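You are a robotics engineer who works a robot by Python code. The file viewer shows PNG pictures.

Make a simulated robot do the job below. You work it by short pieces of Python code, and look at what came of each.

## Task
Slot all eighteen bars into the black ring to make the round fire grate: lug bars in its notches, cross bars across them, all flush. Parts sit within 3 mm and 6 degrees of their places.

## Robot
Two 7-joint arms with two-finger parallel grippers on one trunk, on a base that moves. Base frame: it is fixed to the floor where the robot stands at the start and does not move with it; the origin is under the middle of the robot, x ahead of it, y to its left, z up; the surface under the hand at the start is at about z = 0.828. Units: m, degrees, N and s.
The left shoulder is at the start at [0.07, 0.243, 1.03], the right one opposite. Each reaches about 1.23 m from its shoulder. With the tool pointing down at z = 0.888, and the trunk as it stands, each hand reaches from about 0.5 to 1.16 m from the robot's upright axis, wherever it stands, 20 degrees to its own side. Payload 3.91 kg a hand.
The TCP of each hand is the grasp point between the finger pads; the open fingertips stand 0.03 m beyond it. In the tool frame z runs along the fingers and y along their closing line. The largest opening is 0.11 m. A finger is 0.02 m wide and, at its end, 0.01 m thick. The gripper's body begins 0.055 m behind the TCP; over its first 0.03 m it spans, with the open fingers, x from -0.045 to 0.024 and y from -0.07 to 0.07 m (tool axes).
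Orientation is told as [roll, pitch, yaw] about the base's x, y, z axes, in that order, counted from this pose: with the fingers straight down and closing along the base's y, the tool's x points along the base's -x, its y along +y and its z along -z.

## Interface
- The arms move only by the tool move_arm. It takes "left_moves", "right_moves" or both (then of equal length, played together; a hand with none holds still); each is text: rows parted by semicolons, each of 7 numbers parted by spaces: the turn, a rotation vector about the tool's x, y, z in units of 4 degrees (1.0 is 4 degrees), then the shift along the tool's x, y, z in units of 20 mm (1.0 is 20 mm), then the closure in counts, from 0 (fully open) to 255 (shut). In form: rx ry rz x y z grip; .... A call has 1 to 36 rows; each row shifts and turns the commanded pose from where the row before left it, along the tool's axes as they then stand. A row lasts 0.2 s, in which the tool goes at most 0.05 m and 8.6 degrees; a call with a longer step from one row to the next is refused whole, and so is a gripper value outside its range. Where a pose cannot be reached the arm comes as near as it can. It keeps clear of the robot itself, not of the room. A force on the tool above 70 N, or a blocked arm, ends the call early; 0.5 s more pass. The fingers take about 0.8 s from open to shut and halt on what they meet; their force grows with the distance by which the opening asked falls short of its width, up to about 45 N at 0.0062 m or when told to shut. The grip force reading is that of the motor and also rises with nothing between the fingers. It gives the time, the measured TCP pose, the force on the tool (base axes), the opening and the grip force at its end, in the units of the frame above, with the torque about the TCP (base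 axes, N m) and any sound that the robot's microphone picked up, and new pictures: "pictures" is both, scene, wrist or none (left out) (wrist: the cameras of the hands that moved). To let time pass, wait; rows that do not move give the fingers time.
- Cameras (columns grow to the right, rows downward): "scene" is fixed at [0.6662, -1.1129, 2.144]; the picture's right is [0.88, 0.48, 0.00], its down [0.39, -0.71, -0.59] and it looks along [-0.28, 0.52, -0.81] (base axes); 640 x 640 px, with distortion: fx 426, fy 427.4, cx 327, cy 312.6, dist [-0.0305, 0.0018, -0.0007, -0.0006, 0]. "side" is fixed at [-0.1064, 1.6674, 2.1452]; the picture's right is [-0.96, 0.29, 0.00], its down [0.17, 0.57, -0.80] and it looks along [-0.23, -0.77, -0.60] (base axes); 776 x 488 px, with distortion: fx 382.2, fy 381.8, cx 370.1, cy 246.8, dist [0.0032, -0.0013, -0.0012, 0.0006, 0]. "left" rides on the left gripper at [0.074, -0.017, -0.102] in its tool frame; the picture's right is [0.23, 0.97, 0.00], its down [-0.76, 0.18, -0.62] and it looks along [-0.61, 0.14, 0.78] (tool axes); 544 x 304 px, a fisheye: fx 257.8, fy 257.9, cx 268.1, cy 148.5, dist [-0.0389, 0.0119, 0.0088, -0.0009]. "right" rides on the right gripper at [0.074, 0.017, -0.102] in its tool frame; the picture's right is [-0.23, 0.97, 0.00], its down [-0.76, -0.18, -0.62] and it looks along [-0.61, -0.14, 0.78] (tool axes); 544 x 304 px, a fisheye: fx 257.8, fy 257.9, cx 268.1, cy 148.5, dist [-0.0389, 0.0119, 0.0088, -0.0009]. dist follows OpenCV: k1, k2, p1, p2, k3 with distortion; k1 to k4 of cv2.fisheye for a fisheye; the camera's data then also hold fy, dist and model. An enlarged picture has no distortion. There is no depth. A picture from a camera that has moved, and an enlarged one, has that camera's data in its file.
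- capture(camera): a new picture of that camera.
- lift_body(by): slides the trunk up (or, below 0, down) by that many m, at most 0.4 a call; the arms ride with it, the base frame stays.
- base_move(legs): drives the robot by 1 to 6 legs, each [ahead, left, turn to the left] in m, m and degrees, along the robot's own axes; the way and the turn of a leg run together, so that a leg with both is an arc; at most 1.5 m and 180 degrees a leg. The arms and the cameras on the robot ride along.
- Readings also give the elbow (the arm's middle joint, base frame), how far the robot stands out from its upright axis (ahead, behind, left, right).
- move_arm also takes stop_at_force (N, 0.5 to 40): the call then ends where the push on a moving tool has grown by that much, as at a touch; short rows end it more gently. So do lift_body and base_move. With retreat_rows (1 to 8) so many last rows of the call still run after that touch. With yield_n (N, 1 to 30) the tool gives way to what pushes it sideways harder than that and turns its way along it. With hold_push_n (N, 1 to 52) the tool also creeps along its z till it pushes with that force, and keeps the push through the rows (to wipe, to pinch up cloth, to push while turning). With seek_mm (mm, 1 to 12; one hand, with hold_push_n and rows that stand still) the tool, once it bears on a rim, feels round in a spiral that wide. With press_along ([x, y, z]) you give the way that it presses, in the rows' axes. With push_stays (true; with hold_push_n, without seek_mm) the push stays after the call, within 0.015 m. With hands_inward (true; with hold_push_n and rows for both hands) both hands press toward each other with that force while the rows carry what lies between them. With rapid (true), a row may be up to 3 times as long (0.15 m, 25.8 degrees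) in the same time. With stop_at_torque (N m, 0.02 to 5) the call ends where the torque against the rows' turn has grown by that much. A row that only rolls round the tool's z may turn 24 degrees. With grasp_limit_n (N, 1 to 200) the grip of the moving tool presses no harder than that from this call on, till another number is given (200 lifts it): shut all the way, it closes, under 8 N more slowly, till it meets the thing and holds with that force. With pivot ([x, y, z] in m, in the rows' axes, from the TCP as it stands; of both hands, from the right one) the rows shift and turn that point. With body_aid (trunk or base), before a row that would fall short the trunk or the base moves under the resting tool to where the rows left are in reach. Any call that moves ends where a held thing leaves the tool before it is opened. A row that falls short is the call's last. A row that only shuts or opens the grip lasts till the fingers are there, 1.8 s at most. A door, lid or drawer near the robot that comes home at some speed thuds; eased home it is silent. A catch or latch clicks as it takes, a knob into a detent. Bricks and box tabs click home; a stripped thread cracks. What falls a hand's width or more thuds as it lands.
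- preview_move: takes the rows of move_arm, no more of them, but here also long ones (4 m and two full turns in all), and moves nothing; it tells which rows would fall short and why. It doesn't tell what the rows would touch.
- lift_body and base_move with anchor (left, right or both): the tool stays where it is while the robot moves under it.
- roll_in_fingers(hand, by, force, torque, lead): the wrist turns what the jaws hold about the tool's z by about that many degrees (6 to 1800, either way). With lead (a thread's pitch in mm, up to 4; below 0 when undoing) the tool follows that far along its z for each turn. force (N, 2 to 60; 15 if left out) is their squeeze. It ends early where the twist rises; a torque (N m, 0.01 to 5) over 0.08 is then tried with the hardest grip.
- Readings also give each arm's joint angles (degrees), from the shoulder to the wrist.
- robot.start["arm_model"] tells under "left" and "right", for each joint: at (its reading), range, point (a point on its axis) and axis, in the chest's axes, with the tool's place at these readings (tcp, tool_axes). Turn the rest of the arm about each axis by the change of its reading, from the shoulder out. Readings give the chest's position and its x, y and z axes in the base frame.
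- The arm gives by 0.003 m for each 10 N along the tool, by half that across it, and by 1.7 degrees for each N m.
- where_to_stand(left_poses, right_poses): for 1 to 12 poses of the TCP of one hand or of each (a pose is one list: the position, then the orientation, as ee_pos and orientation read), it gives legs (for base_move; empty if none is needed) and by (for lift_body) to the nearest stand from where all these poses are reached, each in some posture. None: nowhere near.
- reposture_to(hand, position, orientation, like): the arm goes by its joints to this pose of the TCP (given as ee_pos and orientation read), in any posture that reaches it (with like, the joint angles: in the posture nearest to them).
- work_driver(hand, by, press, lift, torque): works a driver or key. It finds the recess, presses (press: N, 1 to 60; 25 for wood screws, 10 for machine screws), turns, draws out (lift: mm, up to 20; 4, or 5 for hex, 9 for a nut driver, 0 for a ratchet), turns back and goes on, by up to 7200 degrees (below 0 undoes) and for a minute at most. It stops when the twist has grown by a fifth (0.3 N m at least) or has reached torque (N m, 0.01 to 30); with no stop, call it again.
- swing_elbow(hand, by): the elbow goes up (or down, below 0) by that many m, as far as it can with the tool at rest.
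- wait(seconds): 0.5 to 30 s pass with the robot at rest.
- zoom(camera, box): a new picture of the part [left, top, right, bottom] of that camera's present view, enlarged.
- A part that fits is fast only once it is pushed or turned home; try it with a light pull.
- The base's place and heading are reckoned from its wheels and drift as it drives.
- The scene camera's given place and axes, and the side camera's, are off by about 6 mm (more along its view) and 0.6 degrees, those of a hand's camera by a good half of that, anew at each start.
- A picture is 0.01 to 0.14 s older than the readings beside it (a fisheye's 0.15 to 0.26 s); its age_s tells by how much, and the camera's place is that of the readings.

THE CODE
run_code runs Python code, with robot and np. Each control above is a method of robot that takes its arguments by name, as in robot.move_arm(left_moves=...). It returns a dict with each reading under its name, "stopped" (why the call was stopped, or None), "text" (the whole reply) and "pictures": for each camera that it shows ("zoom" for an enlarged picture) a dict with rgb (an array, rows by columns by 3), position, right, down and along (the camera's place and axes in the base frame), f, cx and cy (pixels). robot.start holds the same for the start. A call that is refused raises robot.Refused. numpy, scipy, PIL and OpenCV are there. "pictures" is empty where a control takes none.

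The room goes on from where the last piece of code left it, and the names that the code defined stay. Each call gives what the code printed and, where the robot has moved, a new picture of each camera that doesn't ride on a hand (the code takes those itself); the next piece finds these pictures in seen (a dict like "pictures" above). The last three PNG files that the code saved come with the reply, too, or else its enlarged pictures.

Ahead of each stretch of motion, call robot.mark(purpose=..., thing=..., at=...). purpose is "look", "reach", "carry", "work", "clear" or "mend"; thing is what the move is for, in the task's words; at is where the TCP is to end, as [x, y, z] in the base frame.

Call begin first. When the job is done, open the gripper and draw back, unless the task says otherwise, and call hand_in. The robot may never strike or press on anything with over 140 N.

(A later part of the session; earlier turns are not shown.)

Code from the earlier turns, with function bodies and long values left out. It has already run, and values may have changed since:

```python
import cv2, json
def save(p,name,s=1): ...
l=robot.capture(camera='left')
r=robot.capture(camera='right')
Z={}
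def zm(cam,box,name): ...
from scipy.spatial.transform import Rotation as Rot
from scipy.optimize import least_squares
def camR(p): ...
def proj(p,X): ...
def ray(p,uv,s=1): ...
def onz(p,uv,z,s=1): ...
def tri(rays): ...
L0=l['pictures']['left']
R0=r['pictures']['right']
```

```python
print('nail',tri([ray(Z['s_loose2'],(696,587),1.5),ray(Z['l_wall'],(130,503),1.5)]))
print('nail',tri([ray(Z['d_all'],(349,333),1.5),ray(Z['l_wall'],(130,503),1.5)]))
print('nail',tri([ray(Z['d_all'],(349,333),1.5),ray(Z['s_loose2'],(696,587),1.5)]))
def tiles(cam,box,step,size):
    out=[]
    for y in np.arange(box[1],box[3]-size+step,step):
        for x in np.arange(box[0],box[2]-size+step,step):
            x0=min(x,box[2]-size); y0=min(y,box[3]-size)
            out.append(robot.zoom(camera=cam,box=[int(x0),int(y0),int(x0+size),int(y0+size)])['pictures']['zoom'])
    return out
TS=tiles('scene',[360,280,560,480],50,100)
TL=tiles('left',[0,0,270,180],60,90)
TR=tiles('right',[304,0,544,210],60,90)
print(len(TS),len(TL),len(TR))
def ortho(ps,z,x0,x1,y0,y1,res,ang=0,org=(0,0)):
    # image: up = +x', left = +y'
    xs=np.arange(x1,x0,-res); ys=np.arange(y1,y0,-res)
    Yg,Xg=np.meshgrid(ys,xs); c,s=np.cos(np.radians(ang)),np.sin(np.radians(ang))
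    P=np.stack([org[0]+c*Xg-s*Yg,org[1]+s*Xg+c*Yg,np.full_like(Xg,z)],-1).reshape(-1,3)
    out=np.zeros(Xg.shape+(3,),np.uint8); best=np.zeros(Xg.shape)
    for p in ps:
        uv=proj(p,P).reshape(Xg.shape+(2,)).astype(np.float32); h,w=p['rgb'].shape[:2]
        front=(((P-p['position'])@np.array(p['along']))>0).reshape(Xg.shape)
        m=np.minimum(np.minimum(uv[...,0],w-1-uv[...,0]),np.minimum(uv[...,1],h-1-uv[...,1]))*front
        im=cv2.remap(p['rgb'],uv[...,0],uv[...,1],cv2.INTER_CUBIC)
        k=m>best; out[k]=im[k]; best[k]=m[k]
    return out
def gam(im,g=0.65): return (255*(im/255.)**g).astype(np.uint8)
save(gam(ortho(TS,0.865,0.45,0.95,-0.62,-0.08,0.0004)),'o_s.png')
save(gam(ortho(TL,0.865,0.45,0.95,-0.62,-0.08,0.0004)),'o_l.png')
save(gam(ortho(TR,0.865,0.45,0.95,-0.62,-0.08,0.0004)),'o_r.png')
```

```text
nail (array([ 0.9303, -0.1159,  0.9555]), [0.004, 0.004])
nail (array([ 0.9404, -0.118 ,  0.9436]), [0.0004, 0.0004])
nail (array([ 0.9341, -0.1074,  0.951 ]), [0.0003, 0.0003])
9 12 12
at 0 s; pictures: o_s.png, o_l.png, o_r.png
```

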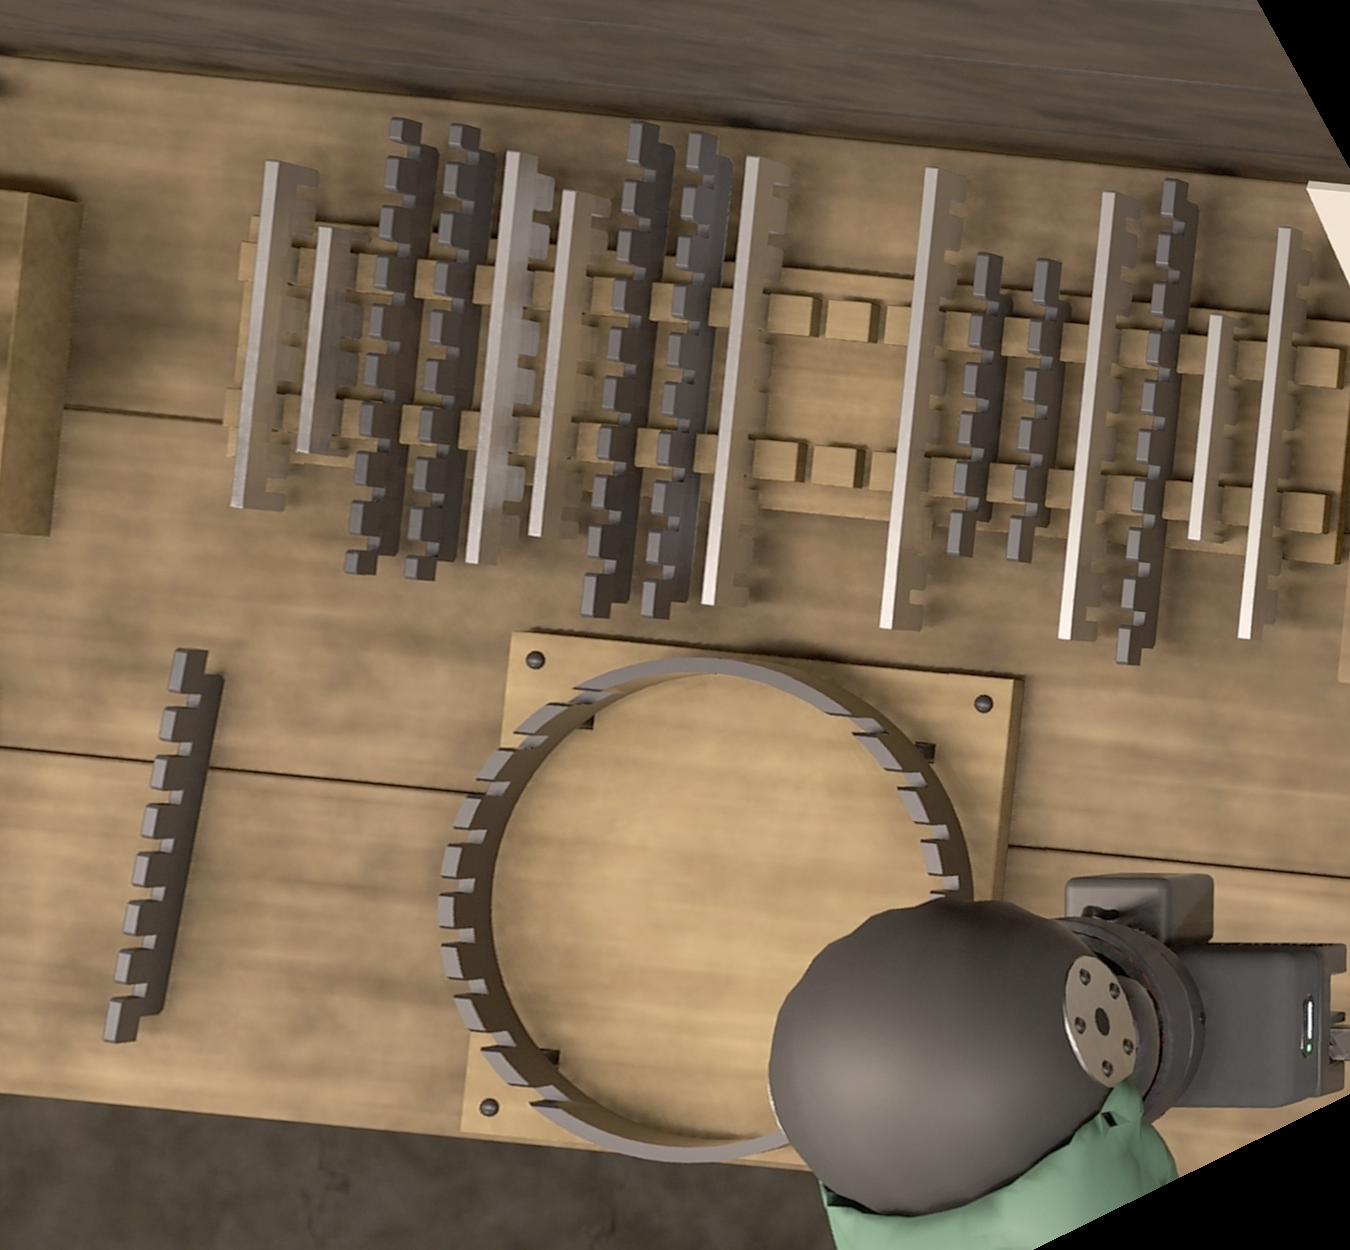

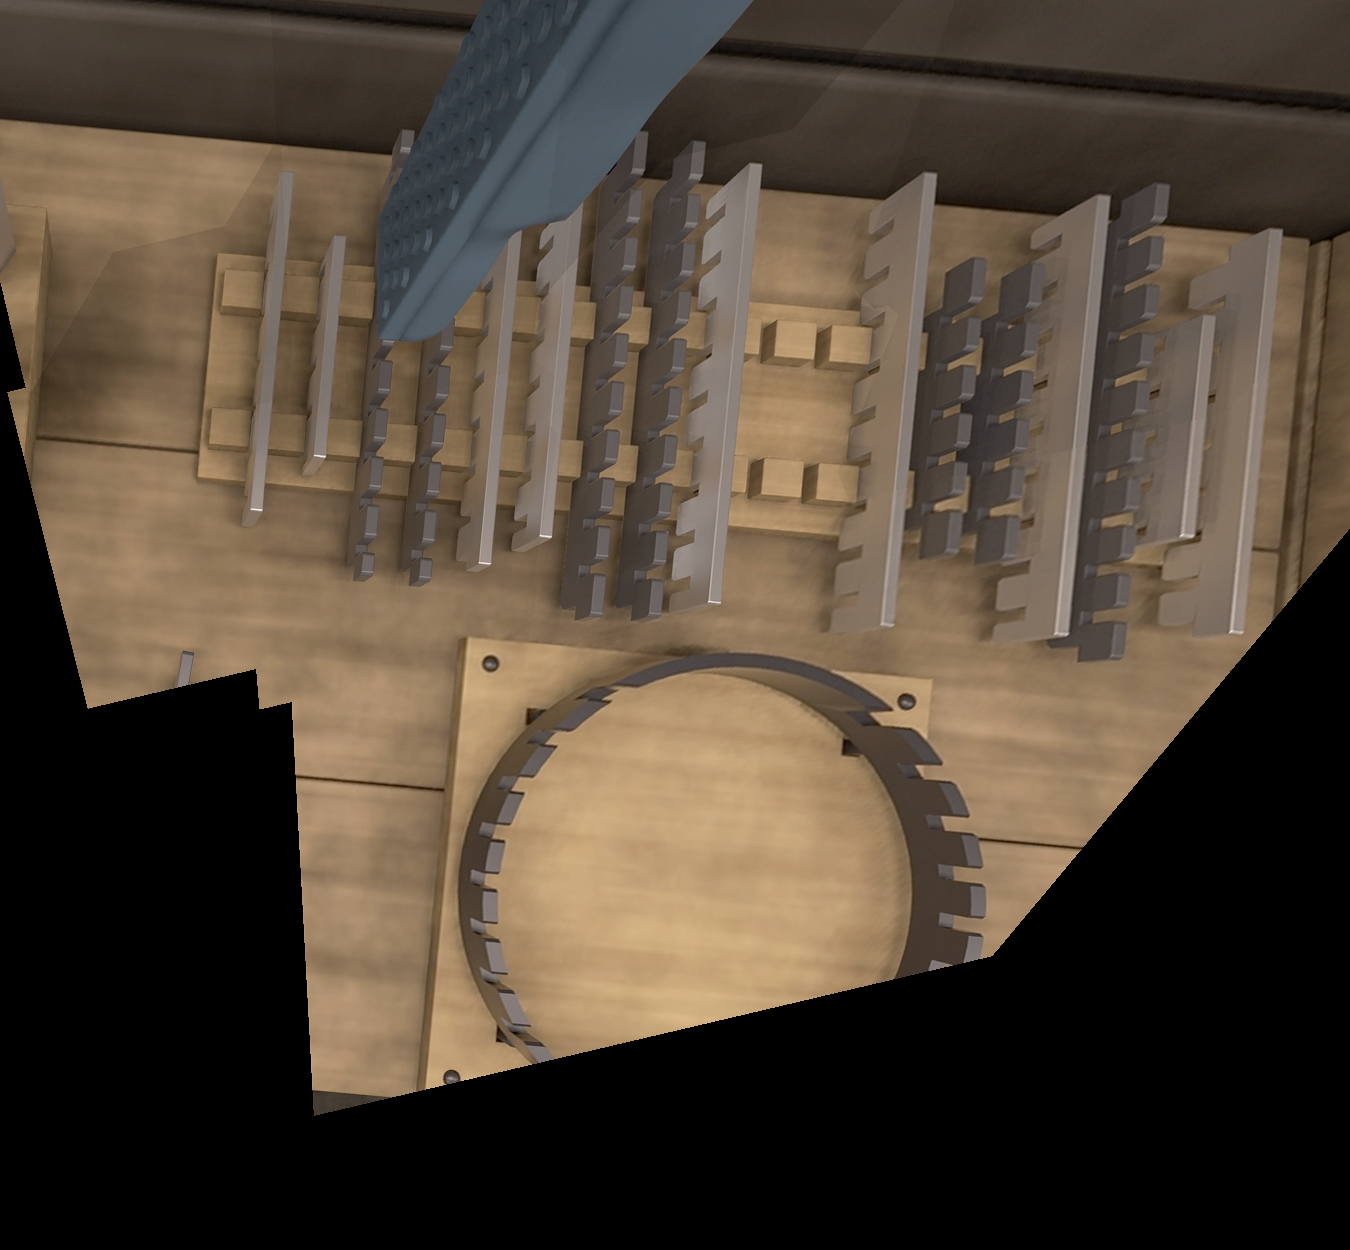

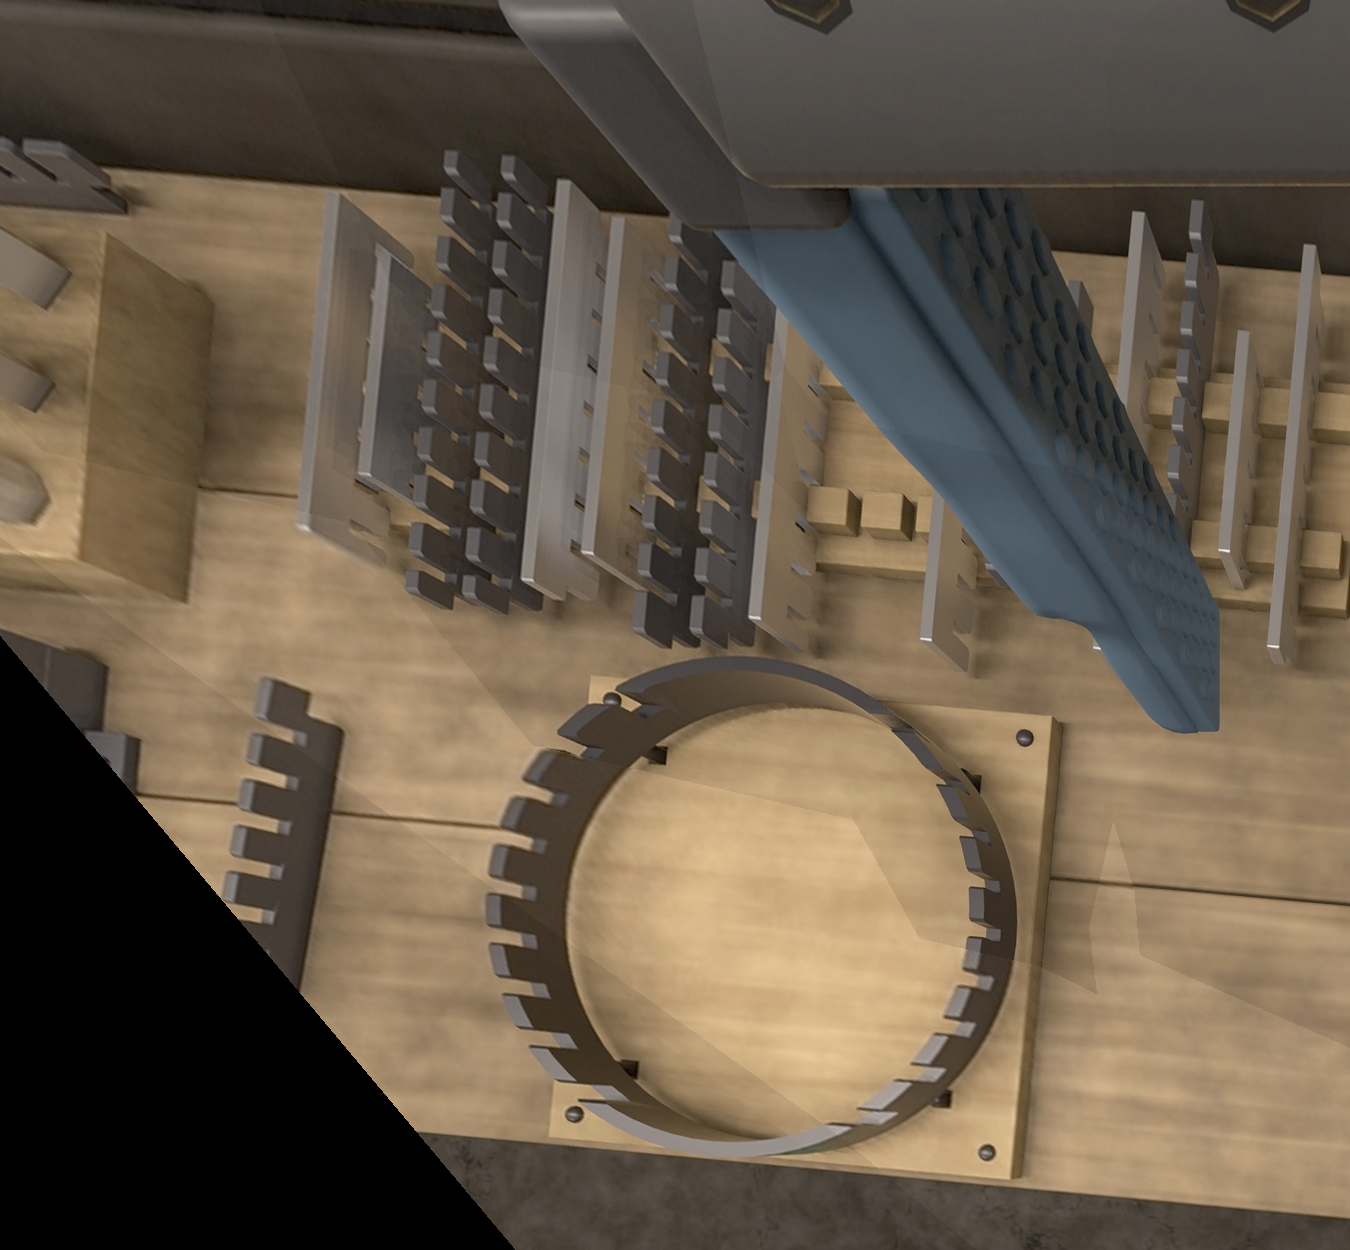

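```python
import time, os
print(os.cpu_count())
print({k:v for k,v in l.items() if k not in('pictures',)})
print(robot.start['right_ee_pos'],robot.start['right_orientation'])
zm('scene',[335,355,435,455],'s_grip')
zm('side',[100,140,180,220],'d_gripR')
zm('side',[55,190,135,270],'d_gripL')
```

```text
2
{'stopped': None, 'text': 'taken', 'taken': ''}
[0.5706, -0.6806, 1.0824] [0.1, 0.0, 0.0]
at 0 s; pictures: s_grip.png, d_gripR.png, d_gripL.png
```

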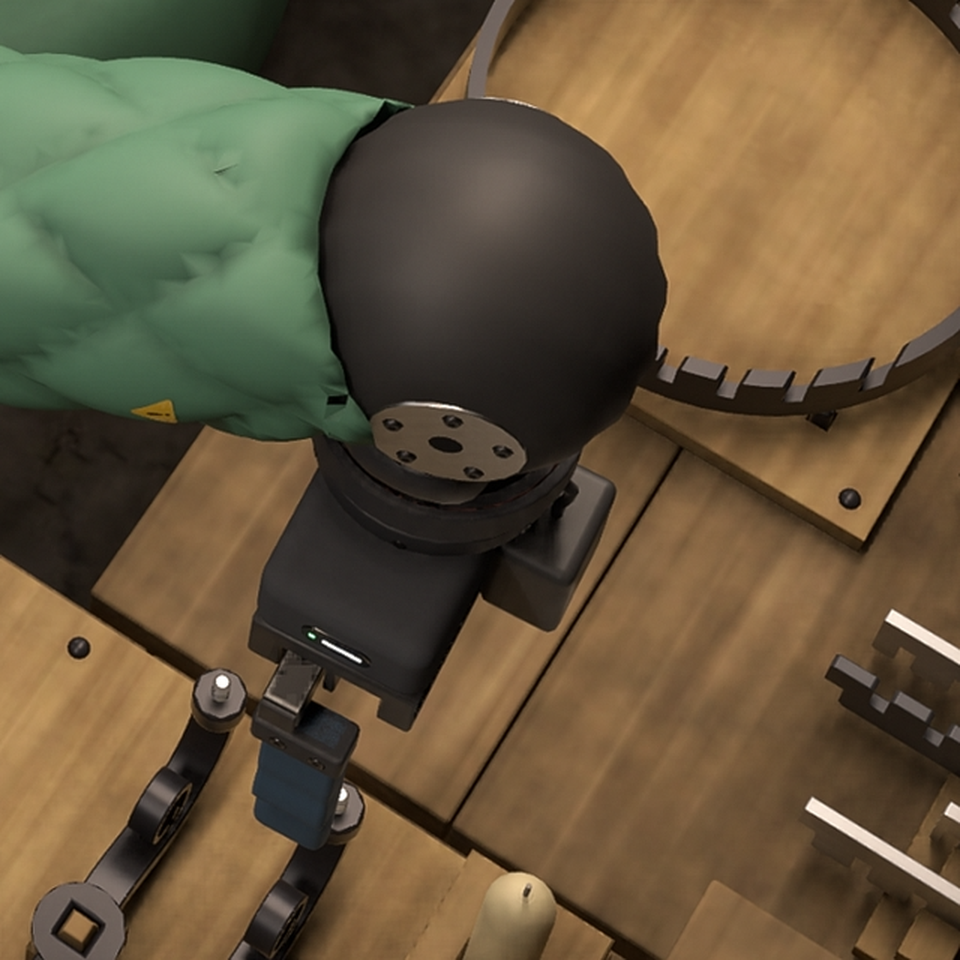

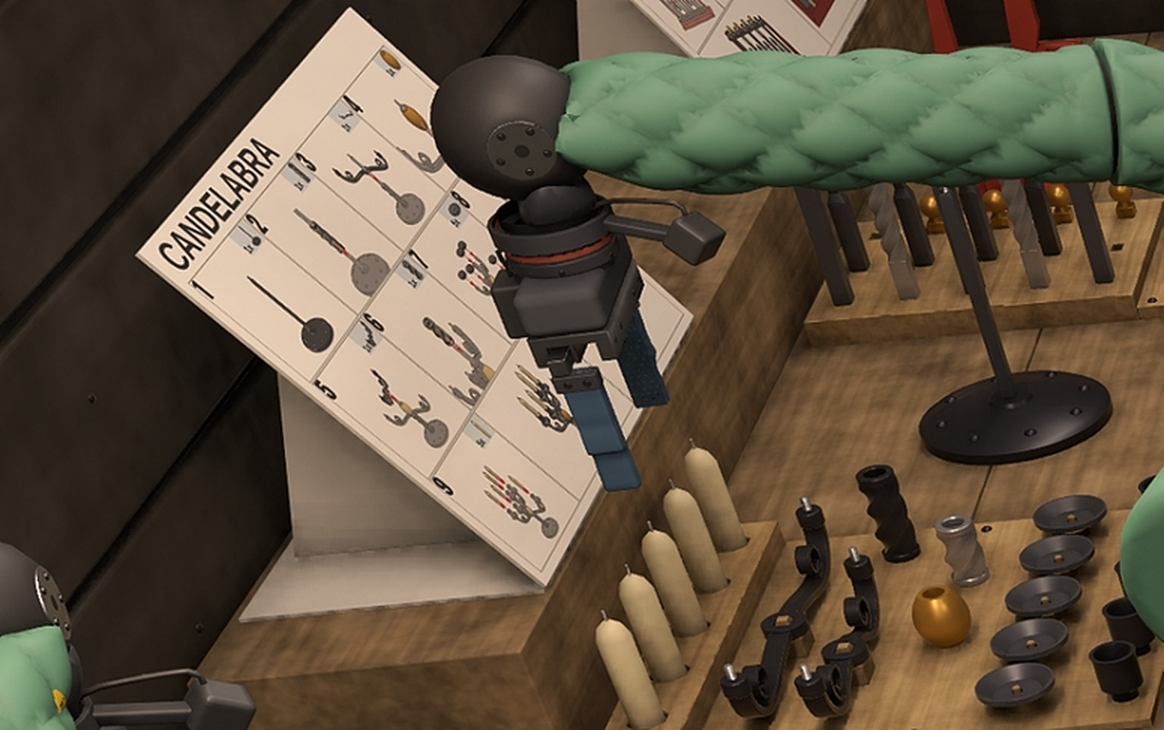

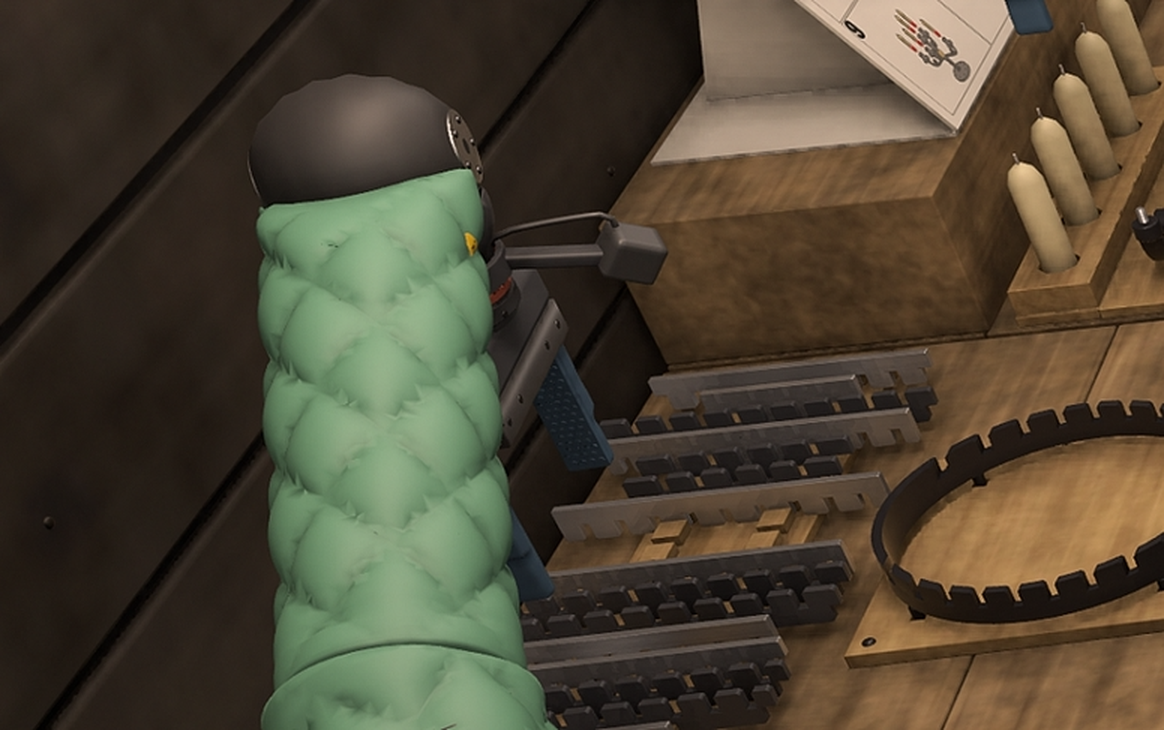

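```python
S0=robot.start['pictures']['scene']; D0=robot.start['pictures']['side']
def o2w(uv): return np.array([0.95-uv[1]*0.0004,-0.08-uv[0]*0.0004,0.865])
pts={'sc1':dict(S=(535,659),L=(490,662),R=(612,700)),'sc2':dict(S=(984,703),L=(906,701),R=(1025,737)),'sc3':dict(S=(489,1107),L=(451,1078),R=(574,1114)),
'b18n':dict(S=(237,507),L=(256,510),R=(304,526)),'b18f':dict(S=(272,161),L=(286,172),R=(333,194)),
'b17n':dict(S=(303,452),L=(320,457),R=(365,475)),'b17f':dict(S=(326,228),L=(339,237),R=(384,252)),
'b14n':dict(S=(472,563),L=(485,564),R=(528,581)),'b14f':dict(S=(513,152),R=(564,180)),
'b13n':dict(S=(535,536),L=(546,537),R=(588,553)),'b13f':dict(S=(570,191),R=(618,219)),
'b10n':dict(S=(708,604),L=(714,602),R=(755,618)),'b10f':dict(S=(753,157),L=(756,164)),
'b7n':dict(S=(886,628),L=(888,625),R=(927,639)),'b7f':dict(S=(932,168),L=(930,173)),
'b4n':dict(S=(1064,638),L=(1062,634)),'b4f':dict(S=(1109,193),L=(1103,196),R=(1139,212)),
'b2n':dict(S=(1195,540),L=(1187,537),R=(1226,552)),'b2f':dict(S=(1216,316),L=(1208,316),R=(1243,332)),
'b1n':dict(S=(1244,638),L=(1237,632),R=(1276,648)),'b1f':dict(S=(1285,228),L=(1276,229),R=(1310,245))}
C0={'S':S0,'L':L0,'R':R0,'D':D0}
obs=[]
for n,d in pts.items():
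    for c,uv in d.items():
        v=o2w(uv)-C0[c]['position']; obs.append((n,c,v/np.linalg.norm(v)))
def addobs(n,c,zn,uv): obs.append((n,c,ray(Z[zn],uv,1.5)[1]))
addobs('sc1','D','d_all',(680,276));addobs('sc3','D','d_all',(843,257))
addobs('nail','D','d_all',(349,333));addobs('nail','S','s_loose2',(696,587));addobs('nail','L','l_wall',(130,503))
addobs('pegsq','S','s_loose2',(468,453));addobs('pegsq','L','l_loose2',(194,420))
addobs('peghex','S','s_loose2',(511,366));addobs('peghex','L','l_loose2',(336,457))
addobs('peghex0','S','s_loose2',(231,339));addobs('peghex0','L','l_loose2',(308,157))
addobs('l1n','S','s_ring',(496,73));addobs('l1n','D','d_all',(801,327));addobs('l1f','S','s_ring',(827,271));addobs('l1f','D','d_all',(651,337))
addobs('sc4','R','r_ring',(365,359));addobs('sc4','D','d_all',(875,171))
addobs('nail2','S','s_wall',(228,763));addobs('nail2','D','d_all',(270,216))
names=sorted({o[0] for o in obs}); cams='SLRD'
X0=np.array([tri([(C0[c]['position'],d) for n,c,d in obs if n==m])[0] for m in names])
def res(v):
    cp=v[:24].reshape(4,6); X=v[24:].reshape(-1,3); out=[]
    for n,c,d in obs:
        i=cams.index(c); o=C0[c]['position']+cp[i,:3]; dd=Rot.from_rotvec(cp[i,3:]).apply(d)
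        out+=list(np.cross(X[names.index(n)]-o,dd)/(0.0008 if c=='D' else 0.0004))
    for i,c in enumerate(cams):
        k=1 if c in 'SD' else 0.55
        out+=list(cp[i,:3]/(0.004*k))+list(cp[i,3:]/np.radians(0.4*k))
    for pre in ('b','sc'):
        zs=np.array([X[i,2] for i,n in enumerate(names) if n.startswith(pre)]); out+=list((zs-zs.mean())/0.0002)
    return np.array(out)
sol=least_squares(res,np.r_[np.zeros(24),X0.ravel()],loss='soft_l1')
cp=sol.x[:24].reshape(4,6); X=dict(zip(names,sol.x[24:].reshape(-1,3)))
for i,c in enumerate(cams): print(c,cp[i,:3]*1000,np.degrees(cp[i,3:]))
rr=res(sol.x)[:3*len(obs)].reshape(-1,3); print([(o[0],o[1],round(float(np.linalg.norm(q)),1)) for o,q in zip(obs,rr) if np.linalg.norm(q)>1.5])
for n in names: print(n,X[n])
for b in (1,2,4,7,10,13,14,17,18):
    d=X[f'b{b}f']-X[f'b{b}n']; print(b,np.linalg.norm(d),np.degrees(np.arctan2(d[1],d[0])),(X[f'b{b}f']+X[f'b{b}n'])/2)
```

```text
S [-1.1786 -1.4147  3.7031] [-0.4749 -0.3989  0.5581]
L [-1.0983  2.31   -0.3069] [0.0251 0.2289 0.1769]
R [ 0.1397 -0.3053  0.0022] [0.2388 0.0039 0.2185]
D [19.4607 -4.3132 -1.9048] [ 0.0118  0.2674 -0.4608]
[('b18n', 'R', 1.6), ('b17f', 'R', 3.1), ('b1n', 'R', 1.6), ('nail2', 'D', 227.9)]
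b10f [ 0.8894 -0.386   0.8549]
b10n [ 0.7092 -0.3701  0.8548]
b13f [ 0.8748 -0.3125  0.8548]
b13n [ 0.7359 -0.3006  0.8549]
b14f [ 0.8905 -0.2898  0.8549]
b14n [ 0.7246 -0.2755  0.8549]
b17f [ 0.8592 -0.2152  0.8549]
b17n [ 0.7685 -0.2074  0.8549]
b18f [ 0.8855 -0.1931  0.8548]
b18n [ 0.7467 -0.1814  0.8548]
b1f [ 0.8632 -0.5998  0.8549]
b1n [ 0.6975 -0.5857  0.8548]
b2f [ 0.8274 -0.5723  0.8549]
b2n [ 0.7368 -0.5652  0.8548]
b4f [ 0.8766 -0.5289  0.8549]
b4n [ 0.6968 -0.5132  0.8549]
b7f [ 0.8858 -0.4577  0.8549]
b7n [ 0.7002 -0.4417  0.8549]
l1f [ 0.6887 -0.1551  0.8472]
l1n [ 0.5309 -0.1268  0.8451]
nail [ 0.9315 -0.115   0.9471]
nail2 [ 0.972  -0.535   0.8546]
peghex [ 0.856  -0.0202  0.911 ]
peghex0 [ 0.7603 -0.0603  0.9114]
pegsq [ 0.852  -0.0677  0.911 ]
sc1 [ 0.6866 -0.2878  0.8334]
sc2 [ 0.6704 -0.4707  0.8334]
sc3 [ 0.5037 -0.2716  0.8334]
sc4 [ 0.4869 -0.4546  0.8334]
1 0.16627065388005763 -4.8478601675213016 [ 0.7804 -0.5927  0.8548]
2 0.09088647991026985 -4.490271638842985 [ 0.7821 -0.5687  0.8548]
4 0.1805731755711731 -4.972650462651961 [ 0.7867 -0.5211  0.8549]
7 0.18627670061337123 -4.92584109189778 [ 0.793  -0.4497  0.8549]
10 0.18084245549329417 -5.049598734430014 [ 0.7993 -0.3781  0.8549]
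13 0.13939717816772967 -4.8707044935419885 [ 0.8053 -0.3065  0.8548]
14 0.16651930995979278 -4.899778689352473 [ 0.8076 -0.2827  0.8549]
17 0.09107122484603355 -4.905863807621136 [ 0.8139 -0.2113  0.8549]
18 0.13932570271684008 -4.8218815780465425 [ 0.8161 -0.1873  0.8548]
at 0 s; pictures: none, as the robot has not moved
```

```python
obs=[o for o in obs if o[0]!='nail2']; names=sorted({o[0] for o in obs})
X0=np.array([tri([(C0[c]['position'],d) for n,c,d in obs if n==m])[0] for m in names])
sol=least_squares(res,np.r_[np.zeros(24),X0.ravel()],loss='soft_l1')
cp=sol.x[:24].reshape(4,6); X=dict(zip(names,sol.x[24:].reshape(-1,3)))
for i,c in enumerate(cams): print(c,cp[i,:3]*1000,np.degrees(cp[i,3:]))
for n in ['b7n','b7f','l1n','l1f','nail','pegsq','sc1','sc2','sc3','sc4']: print(n,X[n])
# corrections in each camera's own frame
CORR={}
for i,c in enumerate(cams):
    R=camR(C0[c]); CORR[c]=np.r_[R@cp[i,:3],R@cp[i,3:]]
def fix(p,corr):
    if isinstance(corr,str): corr=CORR[corr]
    R=camR(p); q=dict(p); q['position']=np.array(p['position'])+R.T@corr[:3]
    M=Rot.from_rotvec(corr[3:]).as_matrix().T@R; q['right'],q['down'],q['along']=M; return q
def plane(ps,O,ex,ey,w,h,res):
    us=np.arange(-w/2,w/2,res); vs=np.arange(-h/2,h/2,res); U,V=np.meshgrid(us,vs)
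    P=(np.array(O)+U[...,None]*np.array(ex)+V[...,None]*np.array(ey)).reshape(-1,3)
    out=np.zeros(U.shape+(3,),np.uint8); best=np.zeros(U.shape)
    for p in ps:
        uv=proj(p,P).reshape(U.shape+(2,)).astype(np.float32); hh,ww=p['rgb'].shape[:2]
        front=(((P-p['position'])@np.array(p['along']))>0).reshape(U.shape)
        m=np.minimum(np.minimum(uv[...,0],ww-1-uv[...,0]),np.minimum(uv[...,1],hh-1-uv[...,1]))*front
        m=np.minimum(m,15)*p['f']+m*1e-3
        k=m>best
        if k.any():
            im=cv2.remap(p['rgb'],uv[...,0],uv[...,1],cv2.INTER_CUBIC); out[k]=im[k]; best[k]=m[k]
    return out
def unit(v): v=np.array(v,float); return v/np.linalg.norm(v)
def side_view(ps,a,b,sgn,w=0.21,h=0.04,res=0.00015):
    e=unit((b-a)*[1,1,0]); n=np.array([-e[1],e[0],0]); O=(a+b)/2+sgn*n*0.0025-[0,0,0.01]
    return gam(plane(ps,O,e,[0,0,-1],w,h,res),0.55)
TSf=[fix(p,'S') for p in TS]; TLf=[fix(p,'L') for p in TL]; TRf=[fix(p,'R') for p in TR]
ims=[side_view(TSf,X['l1n'],X['l1f'],-1),side_view(TRf,X['l1n'],X['l1f'],-1),side_view(TLf,X['b7n'],X['b7f'],1),side_view(TSf,X['b7n'],X['b7f'],-1),side_view(TLf,X['b1n'],X['b1f'],1)]
save(np.vstack(ims),'prof.png')
```

```text
S [-1.5644 -2.3659  3.0526] [-0.4419 -0.3403  0.3938]
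L [-0.0255  2.0429 -0.3575] [0.0253 0.2223 0.0135]
R [ 0.0448 -0.327  -0.0873] [0.2597 0.0325 0.0708]
D [ 1.4863 -2.0769 -1.0018] [ 0.0135  0.0013 -0.1492]
b7n [ 0.7005 -0.4421  0.8548]
b7f [ 0.886  -0.4587  0.8548]
l1n [ 0.5319 -0.1265  0.845 ]
l1f [ 0.6897 -0.1553  0.8469]
nail [ 0.933  -0.116   0.9468]
pegsq [ 0.8534 -0.0686  0.9109]
sc1 [ 0.6874 -0.2882  0.8334]
sc2 [ 0.6706 -0.471   0.8334]
sc3 [ 0.5044 -0.2714  0.8334]
sc4 [ 0.4873 -0.4545  0.8334]
at 0 s; pictures: prof.png
```

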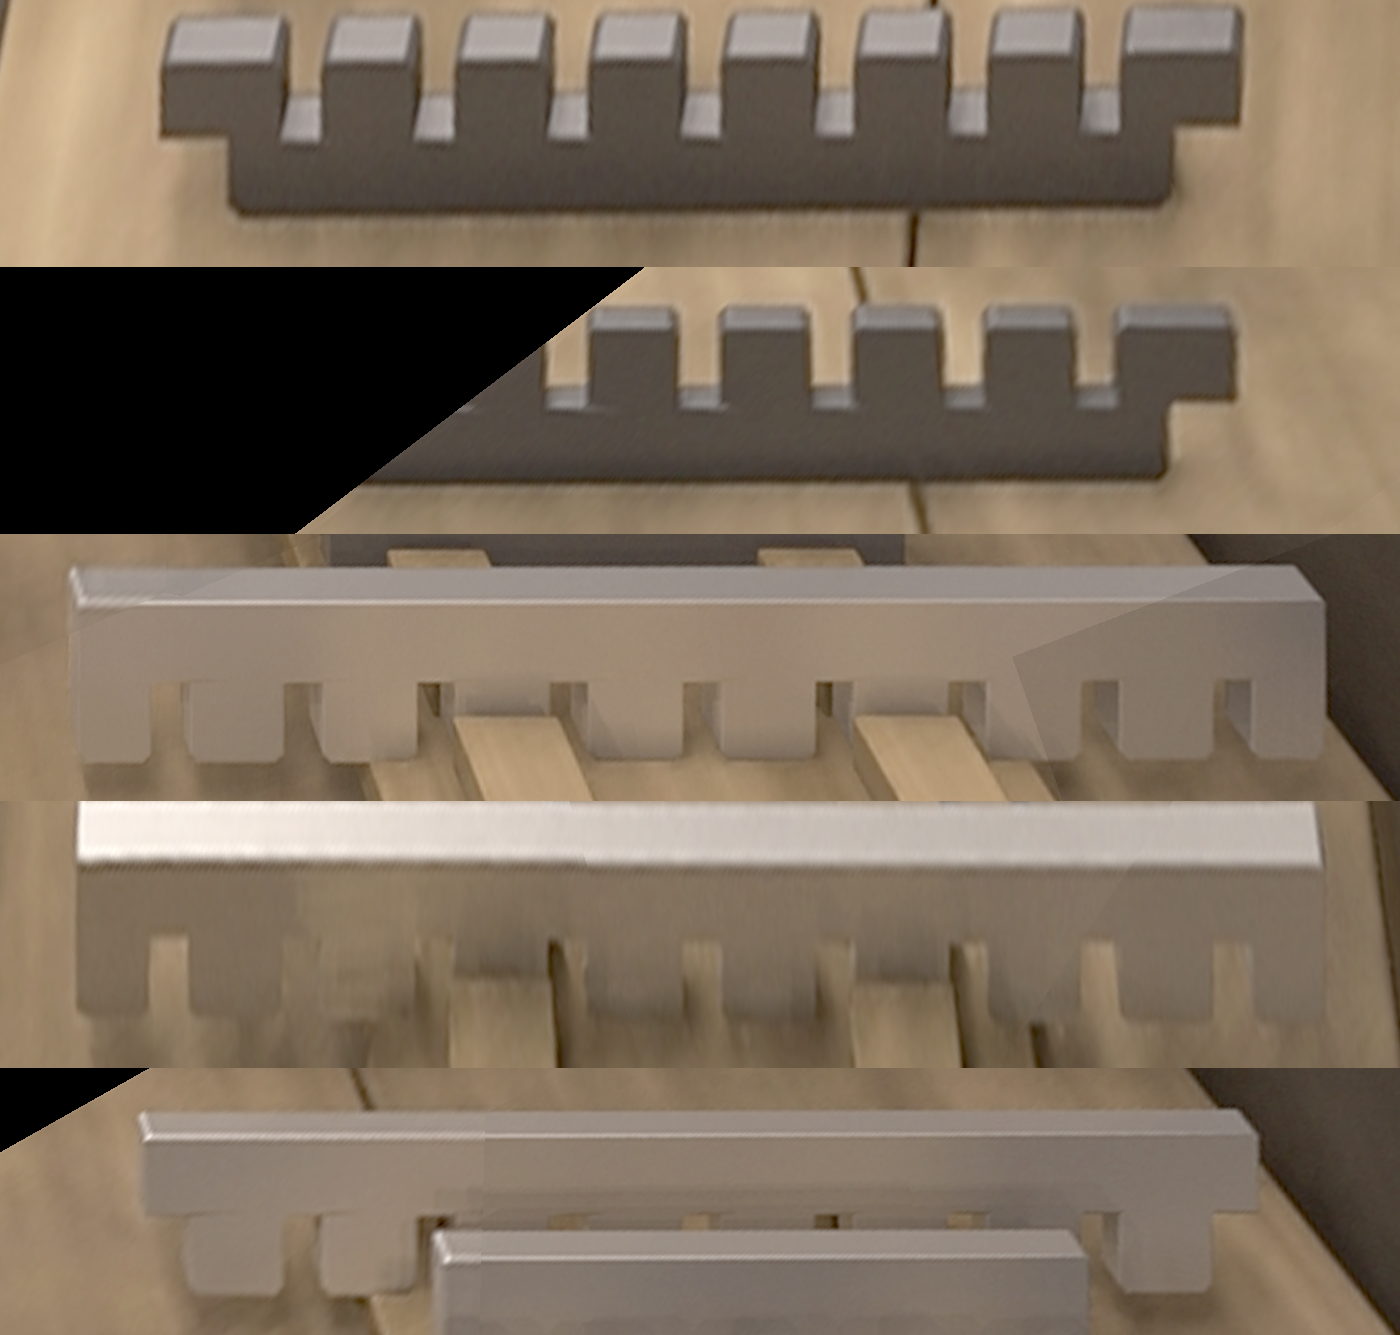

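```python
YAW=-5.0; ORG=np.array([0.587,-0.371,0])
def Rz(a): return Rot.from_euler('z',a,degrees=True).as_matrix()
def tob(P): return (np.array(P)-ORG)@Rz(YAW)
def tow(P): return np.array(P)@Rz(YAW).T+ORG
CM={'s':'S','l':'L','r':'R','d':'D'}
def fz(n): return fix(Z[n],CM[n[0]])
def T(*a): 
    Xp,e=tri([ray(fz(n),uv,1.5) for n,uv in a]); return tob(Xp),e
print('nail',tob(X['nail']),'pegsq',tob(X['pegsq']),'peghex',tob(X['peghex']),'peghex0',tob(X['peghex0']))
print('loose2 end',T(('s_loose2',(562,622)),('l_loose2',(154,446)),('r_ring',(600,735))))
for z in (0.846,):
    print('l2 scene',[tob(onz(fz('s_loose2'),uv,z,1.5)) for uv in [(562,622),(656,420)]])
    print('l2 left',[tob(onz(fz('l_loose2'),uv,z,1.5)) for uv in [(154,446),(523,531)]])
print('edge s',[tob(onz(fz('s_loose2'),uv,0.822,1.5)) for uv in [(702,436),(600,660),(470,950)]])
print('edge l',[tob(onz(fz('l_loose2'),uv,0.822,1.5)) for uv in [(0,403),(150,440),(545,541)]])
print('block corner',T(('s_loose2',(447,612)),('l_loose2',(108,347))))
print('box',T(('s_rack1',(0,590)),('d_gripL',(930,207))))
for b in (1,7,18): print(b,tob(X[f'b{b}n']),tob(X[f'b{b}f']))
for s in ('sc1','sc2','sc3','sc4'): print(s,tob(X[s]))
zm('scene',[380,440,500,560],'s_box')
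zm('right',[220,90,340,210],'r_box')
TL2=[fix(p,'L') for p in tiles('left',[200,30,470,210],60,90)]
save(gam(ortho(TL2,0.911,0.10,0.40,0.2,0.6,0.0004,YAW,ORG)),'o_pegs.png')
```

```text
nail [0.3225 0.2842 0.9468] pegsq [0.239  0.3245 0.9109] peghex [0.239  0.3723 0.9108] peghex0 [0.1469 0.3242 0.9113]
loose2 end (array([0.303 , 0.3324, 0.8374]), [0.0018, 0.0058, 0.0043])
l2 scene [array([0.3002, 0.3252, 0.846 ]), array([0.2999, 0.4371, 0.846 ])]
l2 left [array([0.3036, 0.3315, 0.846 ]), array([0.2993, 0.4917, 0.846 ])]
edge s [array([0.3205, 0.4614, 0.822 ]), array([0.3208, 0.3362, 0.822 ]), array([0.3218, 0.188 , 0.822 ])]
edge l [array([0.3204, 0.271 , 0.822 ]), array([0.3199, 0.3347, 0.822 ]), array([0.3203, 0.5215, 0.822 ])]
block corner (array([0.2618, 0.3009, 0.8504]), [0.0004, 0.0004])
box (array([ 0.1187, -0.2703,  0.925 ]), [0.0005, 0.0005])
1 [ 0.1287 -0.2047  0.8547] [ 0.2949 -0.2047  0.8548]
7 [ 0.1192 -0.061   0.8548] [ 0.3055 -0.0613  0.8548]
18 [0.1436 0.2023 0.8548] [0.2829 0.2023 0.8547]
sc1 [0.0928 0.0913 0.8334]
sc2 [ 0.092  -0.0924  0.8334]
sc3 [-0.0909  0.092   0.8334]
sc4 [-0.092  -0.0918  0.8334]
at 0 s; pictures: s_box.png, r_box.png, o_pegs.png
```

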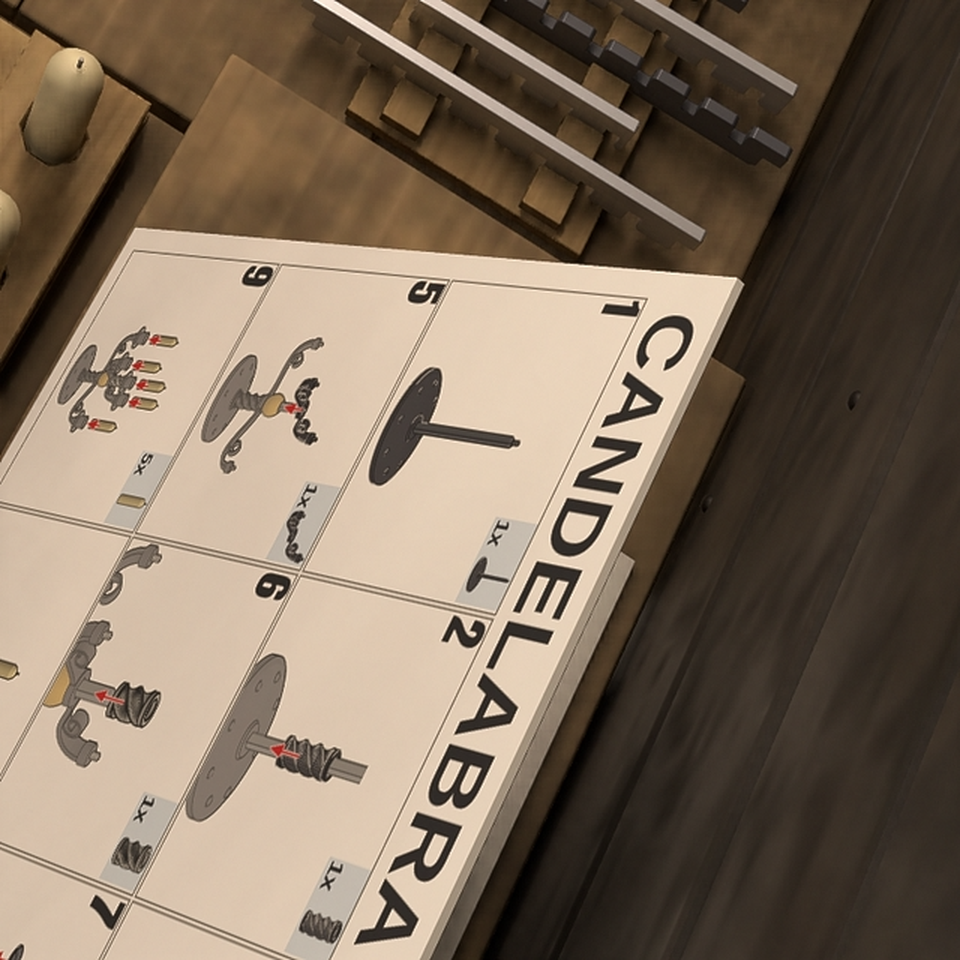

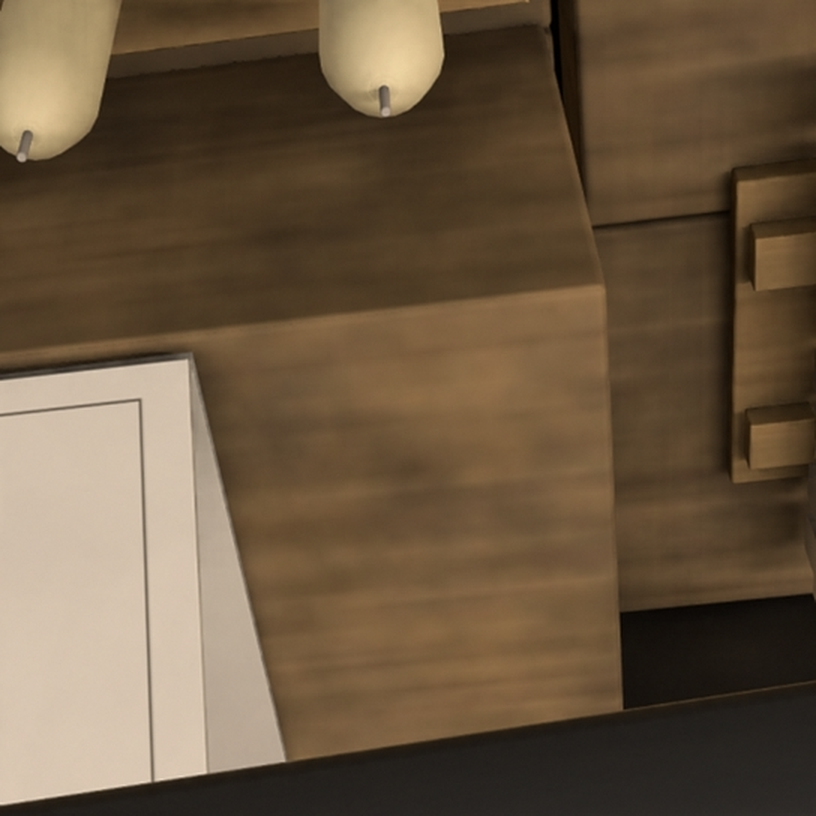

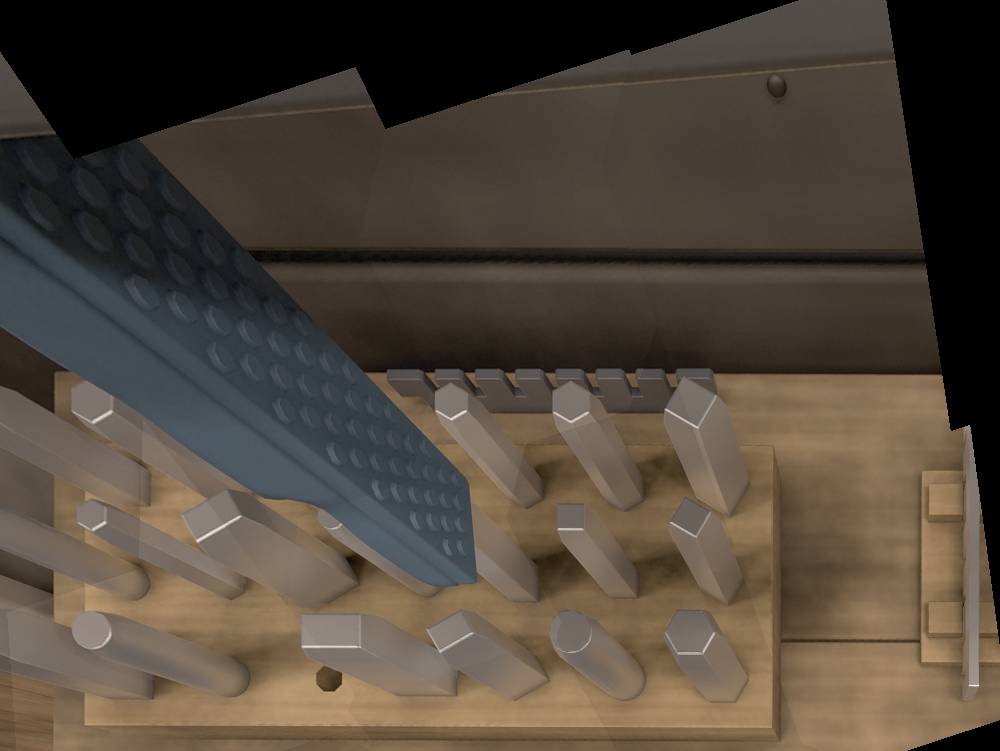

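```python
from scipy.spatial.transform import Slerp
RD=np.diag([-1.,1,-1])
def ori(r,p,y): return Rot.from_euler('xyz',[r,p,y],degrees=True).as_matrix()@RD
def rpy(R): return Rot.from_matrix(R@RD).as_euler('xyz',degrees=True)
ST={k:v for k,v in robot.start.items() if k!='pictures'}
GR={'left':0.,'right':0.}
LOG=[]
def pose(h): return np.array(ST[h+'_ee_pos'],float),ori(*ST[h+'_orientation'])
def g_of(w): return float(np.clip(255*(1-w/0.11),0,255))
def rows_from(p,R,seq):
    out=[]
    for q,Q,g in seq:
        rv=np.degrees(Rot.from_matrix(R.T@Q).as_rotvec())/4; sh=R.T@(q-p)/0.02
        out.append(' '.join(f'{v:.4f}' for v in np.r_[rv,sh])+f' {int(round(g))}'); p,R=q,Q
    return '; '.join(out)
def path(p,R,g,wps,vmax=0.036,wmax=7.0,n=None,blend=0.02,ease=True):
    # wps: list of (pos,R,grip); corners rounded, eased speed
    P=[p]+[np.array(w[0],float) for w in wps]; Rs=[R]+[w[1] for w in wps]; G=[g]+[w[2] for w in wps]
    d=[max(np.linalg.norm(P[i+1]-P[i])/vmax,np.degrees(Rot.from_matrix(Rs[i].T@Rs[i+1]).magnitude())/wmax,1e-3) for i in range(len(wps))]
    s=np.r_[0,np.cumsum(d)]; sl=Slerp(s,Rot.from_matrix(np.array(Rs))); P=np.array(P)
    if n is None: n=int(np.ceil(s[-1]+(2 if ease else 0)))
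    n=max(n,1); w=np.ones(n)
    if ease and n>=4: w[0]=w[-1]=0.3; w[1]=w[-2]=0.7
    elif ease and n==3: w[0]=w[-1]=0.6
    t=np.minimum(np.cumsum(w)/w.sum()*s[-1],s[-1]); out=[]; b=blend/vmax
    for u in t:
        bb=min(b,u,s[-1]-u); us=np.clip(u+np.linspace(-bb,bb,9),0,s[-1])
        q=np.array([np.interp(us,s,P[:,k]).mean() for k in range(3)])
        out.append((q,sl(us).mean().as_matrix(),float(np.interp(u,s,G))))
    return out
def upd(res,show=True,hands=('left','right')):
    ST.update({k:v for k,v in res.items() if k!='pictures'}); LOG.append(dict(ST))
    if show:
        for h in hands:
            print(h,'t',ST['t'],'b',tob(ST[h+'_ee_pos']),'ori',ST[h+'_orientation'],'F',ST[h+'_force'],'T',ST[h+'_ft_torque'],'op',ST[h+'_opening'],'gf',ST[h+'_gripper_force'],'stop',res.get('stopped'),res.get('sound',''))
    return res
def run(seqs,starts=None,preview=False,**kw):
    a={}
    for h,seq in seqs.items():
        p,R=(starts or {}).get(h,pose(h)); a[h+'_moves']=rows_from(p,R,seq)
    if preview: return robot.preview_move(**a)['text']
    res=robot.move_arm(**a,**kw)
    for h,seq in seqs.items(): GR[h]=seq[-1][2]
    return upd(res,hands=list(seqs))
def plan(h,wps,**kw):
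    p,R=pose(h); return path(p,R,GR[h],wps,**kw)
c1=(X['l1n']+X['l1f'])/2; d=X['l1f']-X['l1n']; y1=np.degrees(np.arctan2(d[1],d[0])); print(c1,y1)
tgt=np.array([c1[0],c1[1],0.92])
seq=plan('left',[(tgt+[0.01,0.003,0.04],ori(0,0,y1),g_of(0.04)),(tgt,ori(0,0,y1),g_of(0.03))])
print(run({'left':seq},preview=True))
robot.mark(purpose='reach',thing='loose lug bar beside the ring',at=list(map(float,tgt)))
res=run({'left':seq}); print(res['text']); print(tgt)
p=robot.capture(camera='left')['pictures']['left']; save(p,'l.png',2)
pp,RR=pose('left'); print(RR.T@(p['position']-pp),camR(p)@RR)
for h,c in (('left',L0),('right',R0)):
    pp=np.array(robot.start[h+'_ee_pos']);RR=ori(*robot.start[h+'_orientation']); print(RR.T@(c['position']-pp),camR(c)@RR)
```

```text
[ 0.6108 -0.1409  0.846 ] -10.344092892089632
every row is in reach
left t 3.0 b [0.0021 0.2316 0.9226] ori [0.3, 0.0, -10.4] F [0.4, 0.0, 0.4] T [0.01, 0.01, 0.01] op 0.0299 gf 0.1 stop None 
t: 3.0
left_ee_pos: [0.6093, -0.1405, 0.9226]
left_orientation: [0.3, 0.0, -10.4]
left_force: [0.4, 0.0, 0.4]
left_ft_torque: [0.01, 0.01, 0.01]
left_opening: 0.0299
left_gripper_force: 0.1
left_joint angles: [96.3, 16.8, -87.0, 110.0, -83.2, 92.5, -96.9]
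left_elbow: [0.5969, 0.3632, 1.0894]
right_ee_pos: [0.5706, -0.6803, 1.0826]
right_orientation: [0.2, 0.1, 0.0]
right_force: [-1.0, -0.6, -0.1]
right_ft_torque: [0.03, -0.01, -0.04]
right_opening: 0.1099
right_gripper_force: 0.2
right_joint angles: [10.9, 104.4, 4.3, 103.9, 107.5, -100.9, 14.8]
right_elbow: [0.0799, -0.766, 1.1738]
left joints allow a turn about the tool's z of: [70.0, -320.0]
trunk travel left (down, up): [-0.475, 0.465]
robot x, y, heading: [0.0011, 0.0017, -0.1]
stands out: [0.693, 0.27, 0.426, 0.855]
chest position: [0.0073, -0.0038, 1.0303]
chest axes: [[1.0, 0.0, -0.0077], [0.0, 1.0, 0.0047], [0.0077, -0.0047, 1.0]]
[ 0.6108 -0.1409  0.92  ]
[ 0.0727 -0.0171 -0.0985] [[ 0.2266  0.974  -0.0003]
 [-0.7614  0.177  -0.6237]
 [-0.6074  0.1416  0.7816]]
[ 0.0737 -0.0177 -0.1015] [[ 0.2271  0.9739 -0.001 ]
 [-0.7629  0.1773 -0.6217]
 [-0.6053  0.1419  0.7832]]
[ 0.0719  0.0174 -0.101 ] [[-0.227   0.9739  0.0018]
 [-0.7623 -0.1765 -0.6227]
 [-0.6061 -0.1427  0.7825]]
at 3 s; pictures: scene, side, l.png
```

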